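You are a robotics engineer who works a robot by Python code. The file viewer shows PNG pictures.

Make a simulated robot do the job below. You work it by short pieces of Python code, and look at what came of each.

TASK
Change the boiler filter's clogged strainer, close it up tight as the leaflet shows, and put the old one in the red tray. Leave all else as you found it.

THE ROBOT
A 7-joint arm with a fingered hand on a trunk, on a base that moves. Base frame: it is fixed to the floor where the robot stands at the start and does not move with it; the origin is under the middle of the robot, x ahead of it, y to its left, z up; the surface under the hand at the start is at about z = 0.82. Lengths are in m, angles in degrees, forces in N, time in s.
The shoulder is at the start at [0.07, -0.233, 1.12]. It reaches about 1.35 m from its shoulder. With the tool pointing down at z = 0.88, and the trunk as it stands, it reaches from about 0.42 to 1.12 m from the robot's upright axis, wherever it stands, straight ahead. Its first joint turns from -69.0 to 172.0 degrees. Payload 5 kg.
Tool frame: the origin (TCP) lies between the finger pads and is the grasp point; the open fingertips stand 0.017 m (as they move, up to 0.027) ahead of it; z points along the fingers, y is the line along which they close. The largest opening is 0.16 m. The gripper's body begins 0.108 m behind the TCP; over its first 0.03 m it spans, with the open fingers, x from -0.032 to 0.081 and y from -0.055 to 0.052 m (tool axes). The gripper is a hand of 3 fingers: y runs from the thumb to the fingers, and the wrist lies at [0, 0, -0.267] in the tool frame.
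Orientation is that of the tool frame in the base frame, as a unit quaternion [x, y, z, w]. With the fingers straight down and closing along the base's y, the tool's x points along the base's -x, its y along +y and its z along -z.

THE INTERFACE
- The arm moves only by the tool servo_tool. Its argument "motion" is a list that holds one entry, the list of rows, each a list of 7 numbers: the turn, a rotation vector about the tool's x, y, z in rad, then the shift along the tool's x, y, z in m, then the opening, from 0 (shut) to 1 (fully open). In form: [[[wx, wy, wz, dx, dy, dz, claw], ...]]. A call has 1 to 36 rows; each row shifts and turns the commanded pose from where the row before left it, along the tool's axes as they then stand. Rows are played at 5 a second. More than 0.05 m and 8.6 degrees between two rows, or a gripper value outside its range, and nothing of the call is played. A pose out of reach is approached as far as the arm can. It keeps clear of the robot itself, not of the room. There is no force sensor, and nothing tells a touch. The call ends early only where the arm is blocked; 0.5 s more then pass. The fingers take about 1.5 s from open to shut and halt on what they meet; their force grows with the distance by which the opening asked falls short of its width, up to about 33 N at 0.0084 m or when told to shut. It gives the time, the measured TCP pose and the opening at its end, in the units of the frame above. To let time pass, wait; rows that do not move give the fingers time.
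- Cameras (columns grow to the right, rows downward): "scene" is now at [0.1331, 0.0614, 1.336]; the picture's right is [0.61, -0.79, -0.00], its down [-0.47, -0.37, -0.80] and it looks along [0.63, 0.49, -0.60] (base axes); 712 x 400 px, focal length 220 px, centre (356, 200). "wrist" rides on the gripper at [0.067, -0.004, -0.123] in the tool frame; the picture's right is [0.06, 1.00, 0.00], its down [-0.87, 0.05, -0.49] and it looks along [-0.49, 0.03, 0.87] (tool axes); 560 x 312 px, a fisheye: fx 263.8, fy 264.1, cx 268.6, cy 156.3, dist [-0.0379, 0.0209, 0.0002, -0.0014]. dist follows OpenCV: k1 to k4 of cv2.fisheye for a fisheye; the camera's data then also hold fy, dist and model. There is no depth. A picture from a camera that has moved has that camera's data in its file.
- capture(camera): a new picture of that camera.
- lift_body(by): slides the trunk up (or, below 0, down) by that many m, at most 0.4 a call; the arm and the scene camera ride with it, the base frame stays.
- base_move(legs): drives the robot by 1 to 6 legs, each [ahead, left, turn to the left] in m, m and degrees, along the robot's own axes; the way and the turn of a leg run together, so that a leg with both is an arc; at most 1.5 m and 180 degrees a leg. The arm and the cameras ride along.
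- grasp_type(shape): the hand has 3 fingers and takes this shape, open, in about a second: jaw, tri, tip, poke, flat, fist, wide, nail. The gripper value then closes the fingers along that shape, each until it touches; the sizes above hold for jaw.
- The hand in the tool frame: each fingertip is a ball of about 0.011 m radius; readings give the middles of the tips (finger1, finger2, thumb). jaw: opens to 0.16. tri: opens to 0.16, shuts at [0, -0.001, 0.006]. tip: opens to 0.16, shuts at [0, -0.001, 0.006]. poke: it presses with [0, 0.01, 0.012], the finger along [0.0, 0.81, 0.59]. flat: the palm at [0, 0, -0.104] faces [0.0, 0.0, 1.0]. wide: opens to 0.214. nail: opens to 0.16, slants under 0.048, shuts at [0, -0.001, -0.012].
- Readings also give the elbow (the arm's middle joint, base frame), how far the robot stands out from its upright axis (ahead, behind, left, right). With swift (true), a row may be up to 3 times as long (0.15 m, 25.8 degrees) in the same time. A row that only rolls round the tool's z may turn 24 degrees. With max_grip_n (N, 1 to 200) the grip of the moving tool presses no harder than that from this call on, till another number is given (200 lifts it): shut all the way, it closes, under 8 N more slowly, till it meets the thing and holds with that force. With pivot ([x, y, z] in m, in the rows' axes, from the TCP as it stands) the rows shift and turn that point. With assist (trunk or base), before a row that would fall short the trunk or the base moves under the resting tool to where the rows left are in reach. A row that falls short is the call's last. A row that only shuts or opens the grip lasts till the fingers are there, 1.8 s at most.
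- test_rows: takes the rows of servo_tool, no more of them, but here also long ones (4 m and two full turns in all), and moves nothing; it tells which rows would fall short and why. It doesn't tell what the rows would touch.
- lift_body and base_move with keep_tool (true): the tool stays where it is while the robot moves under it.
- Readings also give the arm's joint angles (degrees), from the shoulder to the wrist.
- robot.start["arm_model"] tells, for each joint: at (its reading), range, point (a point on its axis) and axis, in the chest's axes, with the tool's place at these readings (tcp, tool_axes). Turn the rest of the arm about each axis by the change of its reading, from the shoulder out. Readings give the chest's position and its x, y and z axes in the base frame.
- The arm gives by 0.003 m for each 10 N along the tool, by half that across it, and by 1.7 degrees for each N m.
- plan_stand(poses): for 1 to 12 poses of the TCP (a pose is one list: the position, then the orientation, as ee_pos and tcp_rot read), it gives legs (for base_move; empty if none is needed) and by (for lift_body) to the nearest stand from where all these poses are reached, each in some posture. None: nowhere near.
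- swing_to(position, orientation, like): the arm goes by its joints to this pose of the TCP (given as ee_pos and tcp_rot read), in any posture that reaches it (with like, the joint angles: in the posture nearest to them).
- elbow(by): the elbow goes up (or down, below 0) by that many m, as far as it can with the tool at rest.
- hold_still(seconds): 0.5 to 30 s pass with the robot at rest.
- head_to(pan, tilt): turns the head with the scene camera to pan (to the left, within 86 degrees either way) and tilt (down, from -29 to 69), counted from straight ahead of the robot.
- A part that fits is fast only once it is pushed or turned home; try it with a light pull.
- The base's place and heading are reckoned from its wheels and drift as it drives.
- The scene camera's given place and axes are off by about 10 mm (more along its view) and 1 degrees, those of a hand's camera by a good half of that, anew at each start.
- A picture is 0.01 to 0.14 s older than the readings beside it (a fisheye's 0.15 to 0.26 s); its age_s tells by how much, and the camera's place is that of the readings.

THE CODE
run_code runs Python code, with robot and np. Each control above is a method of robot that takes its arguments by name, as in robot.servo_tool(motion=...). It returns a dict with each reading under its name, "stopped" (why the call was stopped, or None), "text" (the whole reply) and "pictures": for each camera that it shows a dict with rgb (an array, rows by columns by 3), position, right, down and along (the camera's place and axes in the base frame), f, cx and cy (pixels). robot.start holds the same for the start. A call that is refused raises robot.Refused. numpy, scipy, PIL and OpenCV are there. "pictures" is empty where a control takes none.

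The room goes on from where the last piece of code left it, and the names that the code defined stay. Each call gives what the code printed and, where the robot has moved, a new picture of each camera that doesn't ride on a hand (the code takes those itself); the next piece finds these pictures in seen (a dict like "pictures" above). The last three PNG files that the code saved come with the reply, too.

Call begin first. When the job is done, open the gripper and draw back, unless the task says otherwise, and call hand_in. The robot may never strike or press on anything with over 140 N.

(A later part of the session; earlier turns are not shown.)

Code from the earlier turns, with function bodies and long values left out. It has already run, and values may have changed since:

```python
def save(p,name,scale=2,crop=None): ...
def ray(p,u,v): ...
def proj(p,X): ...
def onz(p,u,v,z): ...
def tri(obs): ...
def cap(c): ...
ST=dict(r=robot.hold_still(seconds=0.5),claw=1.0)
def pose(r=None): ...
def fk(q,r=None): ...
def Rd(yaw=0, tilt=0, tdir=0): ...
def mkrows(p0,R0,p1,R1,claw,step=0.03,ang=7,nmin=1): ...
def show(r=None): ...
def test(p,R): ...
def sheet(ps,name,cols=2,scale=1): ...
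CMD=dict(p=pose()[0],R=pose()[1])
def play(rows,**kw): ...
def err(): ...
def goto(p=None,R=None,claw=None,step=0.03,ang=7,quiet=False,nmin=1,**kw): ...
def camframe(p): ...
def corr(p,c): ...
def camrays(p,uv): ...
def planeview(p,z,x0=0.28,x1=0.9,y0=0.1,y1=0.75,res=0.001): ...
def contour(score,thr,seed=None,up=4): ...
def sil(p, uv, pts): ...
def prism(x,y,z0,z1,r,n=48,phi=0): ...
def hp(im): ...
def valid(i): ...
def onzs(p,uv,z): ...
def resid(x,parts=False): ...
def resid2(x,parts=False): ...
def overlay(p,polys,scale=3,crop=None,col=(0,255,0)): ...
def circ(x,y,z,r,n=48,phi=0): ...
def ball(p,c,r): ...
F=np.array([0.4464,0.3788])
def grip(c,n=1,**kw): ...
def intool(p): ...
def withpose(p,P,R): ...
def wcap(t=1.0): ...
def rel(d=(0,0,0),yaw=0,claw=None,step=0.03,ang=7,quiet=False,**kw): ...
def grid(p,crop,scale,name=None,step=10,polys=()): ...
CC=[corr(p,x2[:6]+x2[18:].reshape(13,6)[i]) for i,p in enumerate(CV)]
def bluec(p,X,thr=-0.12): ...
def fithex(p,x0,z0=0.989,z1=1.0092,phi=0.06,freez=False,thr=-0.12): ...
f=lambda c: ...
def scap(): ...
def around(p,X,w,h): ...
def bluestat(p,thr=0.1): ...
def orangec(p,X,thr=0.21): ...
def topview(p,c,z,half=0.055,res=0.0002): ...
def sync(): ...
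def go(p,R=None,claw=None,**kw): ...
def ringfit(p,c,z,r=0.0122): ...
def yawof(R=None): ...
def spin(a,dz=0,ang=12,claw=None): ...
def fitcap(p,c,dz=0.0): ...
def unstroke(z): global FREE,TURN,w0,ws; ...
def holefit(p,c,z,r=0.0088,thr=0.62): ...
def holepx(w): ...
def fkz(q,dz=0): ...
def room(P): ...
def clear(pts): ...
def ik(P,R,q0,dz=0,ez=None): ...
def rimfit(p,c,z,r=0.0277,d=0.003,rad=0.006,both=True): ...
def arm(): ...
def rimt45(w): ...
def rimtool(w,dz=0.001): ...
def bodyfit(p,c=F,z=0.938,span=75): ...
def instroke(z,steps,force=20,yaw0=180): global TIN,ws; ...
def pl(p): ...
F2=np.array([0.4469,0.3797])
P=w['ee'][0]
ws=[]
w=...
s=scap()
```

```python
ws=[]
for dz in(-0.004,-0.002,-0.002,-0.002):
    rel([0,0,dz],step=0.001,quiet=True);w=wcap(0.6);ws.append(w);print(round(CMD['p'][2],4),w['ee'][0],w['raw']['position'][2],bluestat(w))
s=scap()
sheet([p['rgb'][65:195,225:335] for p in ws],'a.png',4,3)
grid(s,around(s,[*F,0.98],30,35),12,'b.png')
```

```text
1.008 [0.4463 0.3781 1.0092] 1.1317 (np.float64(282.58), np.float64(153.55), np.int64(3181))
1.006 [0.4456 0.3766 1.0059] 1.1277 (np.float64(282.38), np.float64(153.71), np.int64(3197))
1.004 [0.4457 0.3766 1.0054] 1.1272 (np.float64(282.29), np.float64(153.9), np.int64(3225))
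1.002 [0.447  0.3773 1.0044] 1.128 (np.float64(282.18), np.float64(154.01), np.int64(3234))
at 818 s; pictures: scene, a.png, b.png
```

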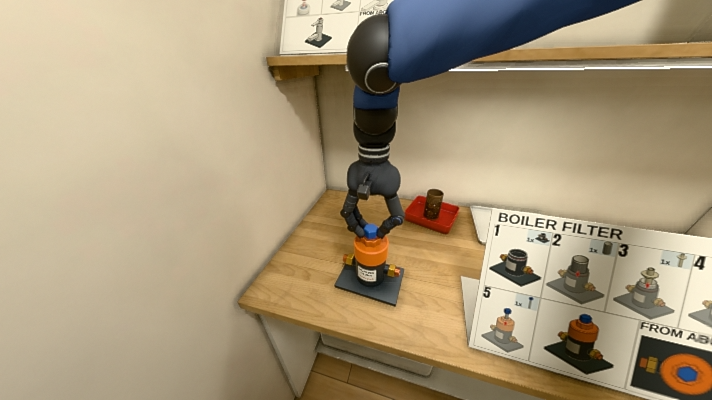

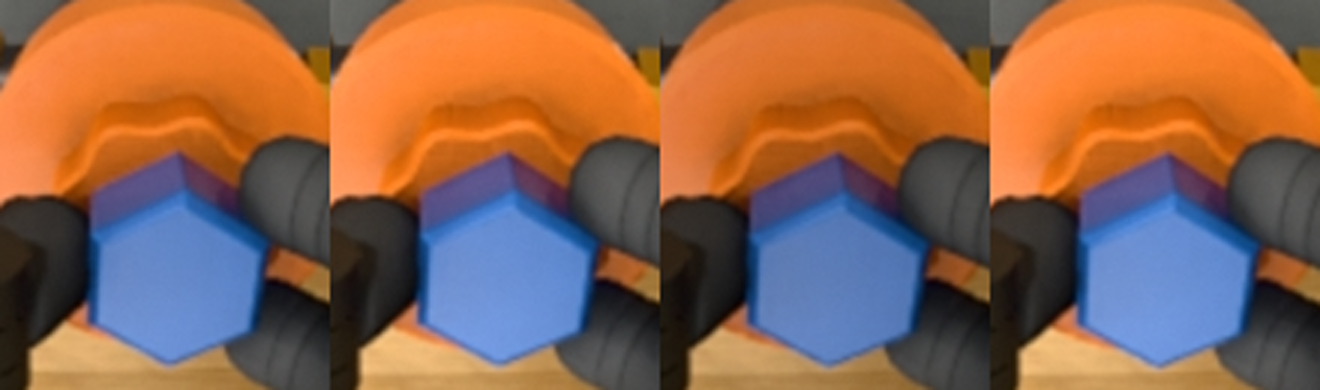

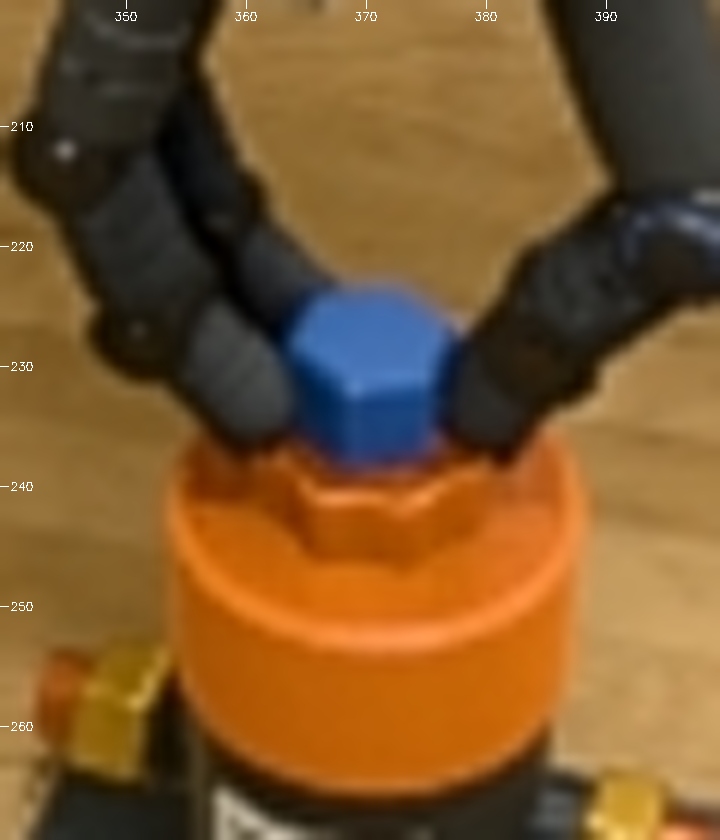

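```python
rel([0,0,0.002],quiet=True)
play([[0,0,0,0,0,0,c] for c in(0.1,0.15,0.2,0.27,0.35,0.45,0.45)],max_grip_n=200)
sync();rel([0,0,0.05],step=0.012)
go([0.45,0.38,1.05],Rd(0),1.0);wt=wcap();print(fithex(wt,F2,freez=True),'start',fithex(CC[4],F,freez=True))
go([0.42,0.38,1.04],Rd(0,25));wv=wcap()
go([0.40,0.38,1.02],Rd(0,45),ang=5);wu=wcap()
sheet([p['rgb'][0:180,190:360] for p in(CC[4],CC[11],CC[12],wt,wv,wu)],'a.png',3,3)
go([0.42,0.38,1.06],Rd(0,20),ang=5)
go([0.408,0.4226,1.10],Rd(0),step=0.02)
robot.head_to(pan=5,tilt=35);s=scap();save(s,'b.png',2)
```

```text
t 822.8 p [0.4446 0.3773 1.0535] yaw -0.9 z [-0.004  0.002 -1.   ] gap 0.0714 q [136.5, 8.5, -104.7, 113.0, -63.5, 39.2, 108.9] elb [0.3592, -0.0449, 1.5181]
   err mm [-1.   0.3  1.1] deg [-0. -0.  0.]
t 823.6 p [0.4507 0.3796 1.0494] yaw -0.1 z [ 0.002 -0.004 -1.   ] gap 0.1333 q [136.3, 8.1, -105.1, 112.6, -63.5, 38.7, 107.8] elb [0.3615, -0.0435, 1.5165]
   err mm [ 0.7 -0.4 -0.6] deg [-0.23 -0.11 -0.11]
(array([ 0.4465,  0.3796, -0.0232, -0.0016]), np.float64(0.37165272426477536)) start (array([ 0.4468,  0.3788,  0.0616, -0.0011]), np.float64(0.33888671824471184))
t 826.1 p [0.4201 0.3791 1.041 ] yaw -0.1 z [ 0.4198  0.0039 -0.9076] gap 0.1593 q [143.4, 3.8, -102.0, 127.6, -64.7, 16.3, 124.6] elb [0.3053, 0.0018, 1.5628]
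   err mm [ 0.1 -0.9  1. ] deg [0.22 0.18 0.05]
t 828.6 p [0.3993 0.3817 1.0184] yaw 0.2 z [ 0.7093 -0.0011 -0.7049] gap 0.1593 q [149.3, -8.3, -101.3, 137.3, -71.0, -0.1, 144.0] elb [0.2543, 0.1193, 1.5917]
   err mm [-0.7  1.7 -1.6] deg [-0.15 -0.18  0.06]
t 831.2 p [0.4224 0.3789 1.0604] yaw -0.1 z [ 0.3426  0.0016 -0.9395] gap 0.1593 q [142.9, 5.8, -101.3, 124.4, -64.8, 22.4, 120.5] elb [0.3102, -0.0202, 1.5627]
   err mm [ 2.4 -1.1  0.4] deg [ 0.13 -0.04 -0.09]
t 832.5 p [0.4069 0.4252 1.101 ] yaw 0.1 z [ 0.006 -0.002 -1.   ] gap 0.1593 q [140.0, 4.6, -100.4, 110.4, -64.2, 43.7, 111.4] elb [0.3333, -0.0104, 1.5454]
   err mm [-1.1  2.6  1. ] deg [-0.11 -0.34  0.11]
at 834 s; pictures: scene, a.png, b.png
```

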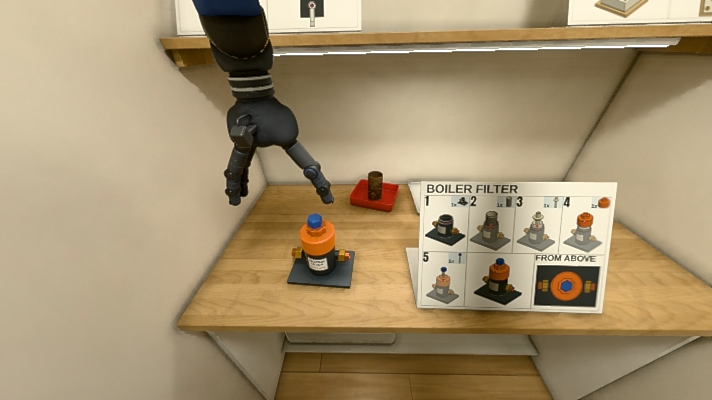

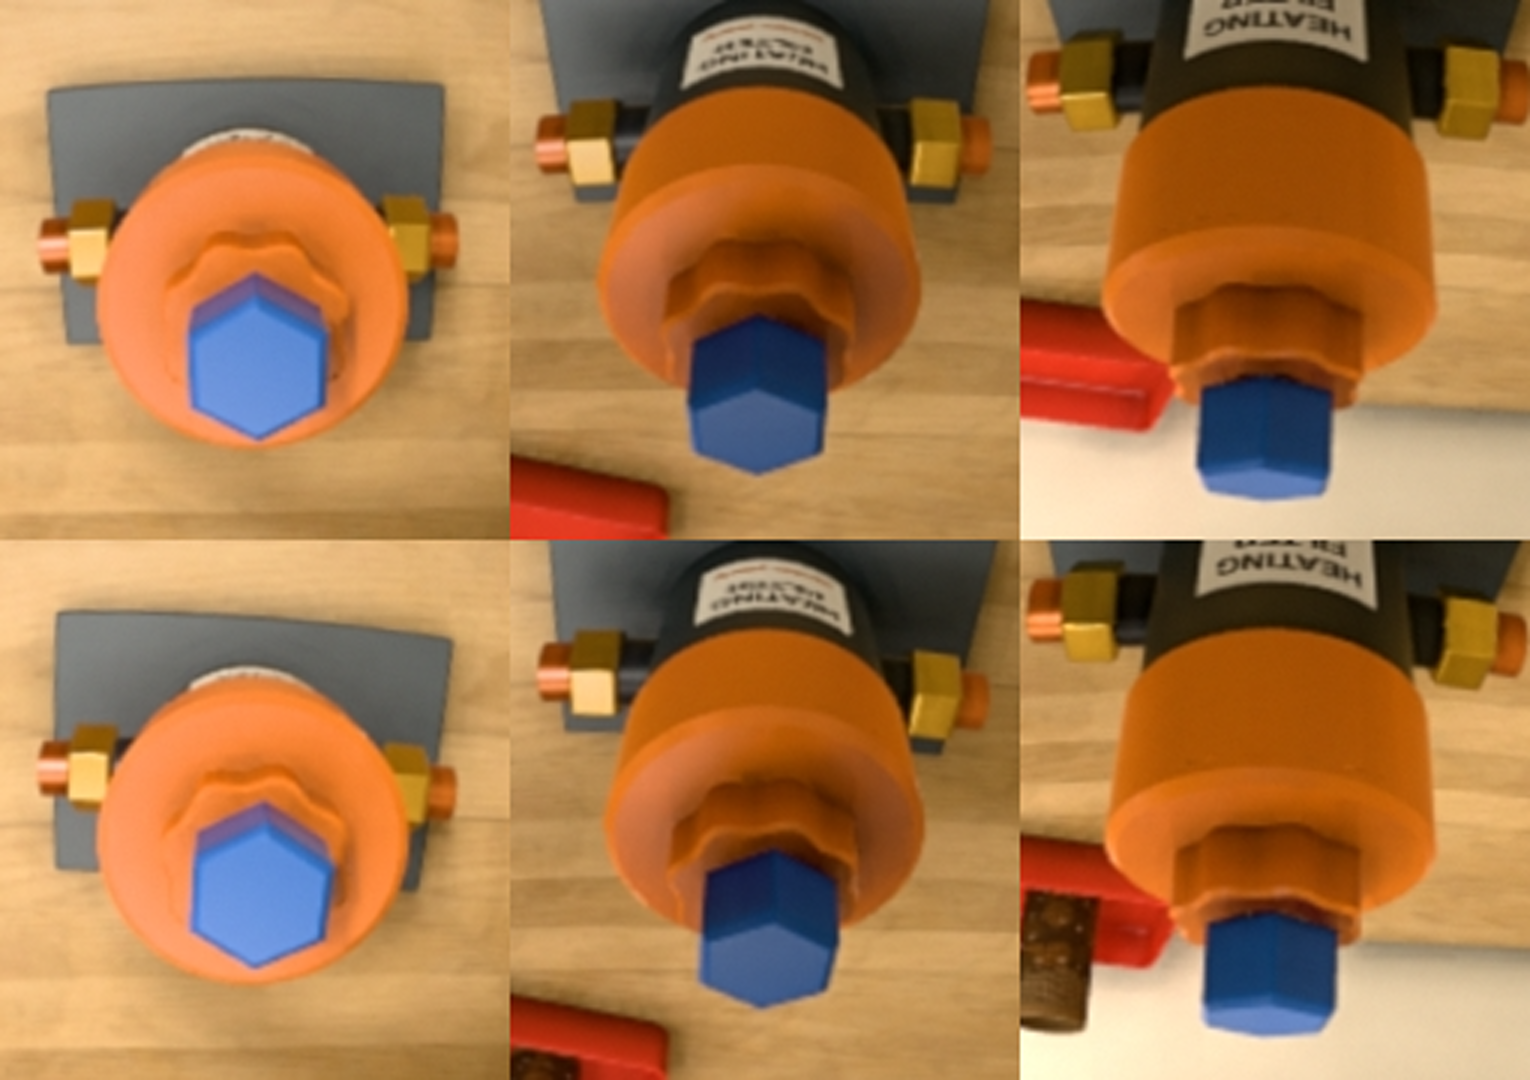

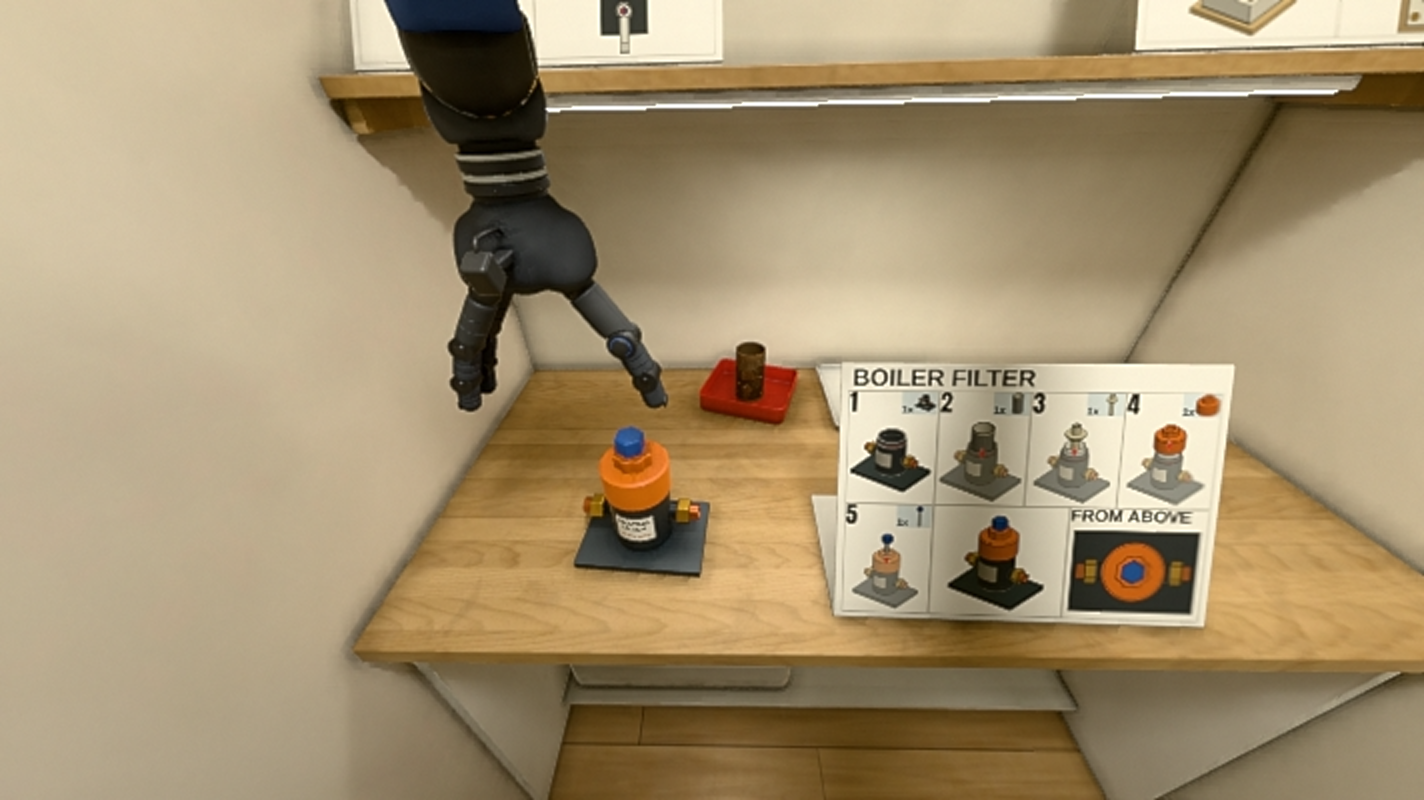

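```python
go([0.34,0.45,1.17],Rd(0),1.0,step=0.02);arm()
ST['r']=robot.hold_still(seconds=2);show()
```

```text
t 835.2 p [0.3413 0.4484 1.1673] yaw 0.0 z [-0.004  0.    -1.   ] gap 0.1593 q [144.6, 3.7, -93.9, 109.4, -66.3, 50.6, 115.0] elb [0.2954, 0.0027, 1.5742]
   err mm [ 1.3 -1.6 -2.7] deg [-0.    0.23  0.  ]
   clear {'shelf': 0.246, 'back': 0.521, 'left': 0.202, 'leaf': 0.354}
t 837.2 p [0.3411 0.4485 1.1672] yaw 0.0 z [-0.004  0.    -1.   ] gap 0.1593 q [144.6, 3.7, -93.9, 109.4, -66.3, 50.6, 115.0] elb [0.2954, 0.0027, 1.5742]
at 837 s; pictures: scene
```

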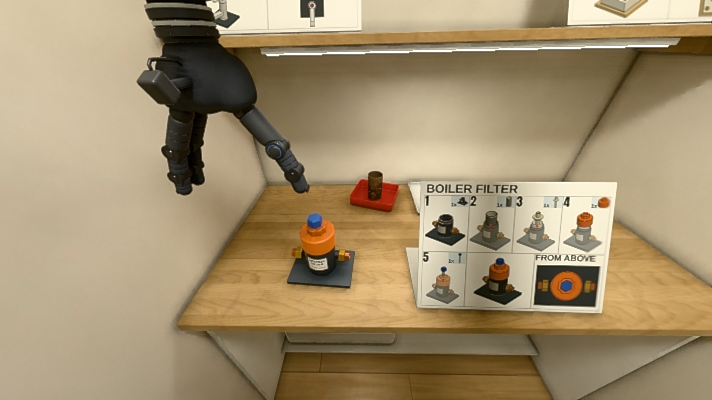

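Request:
hand_in()

```text
Handed in.
```

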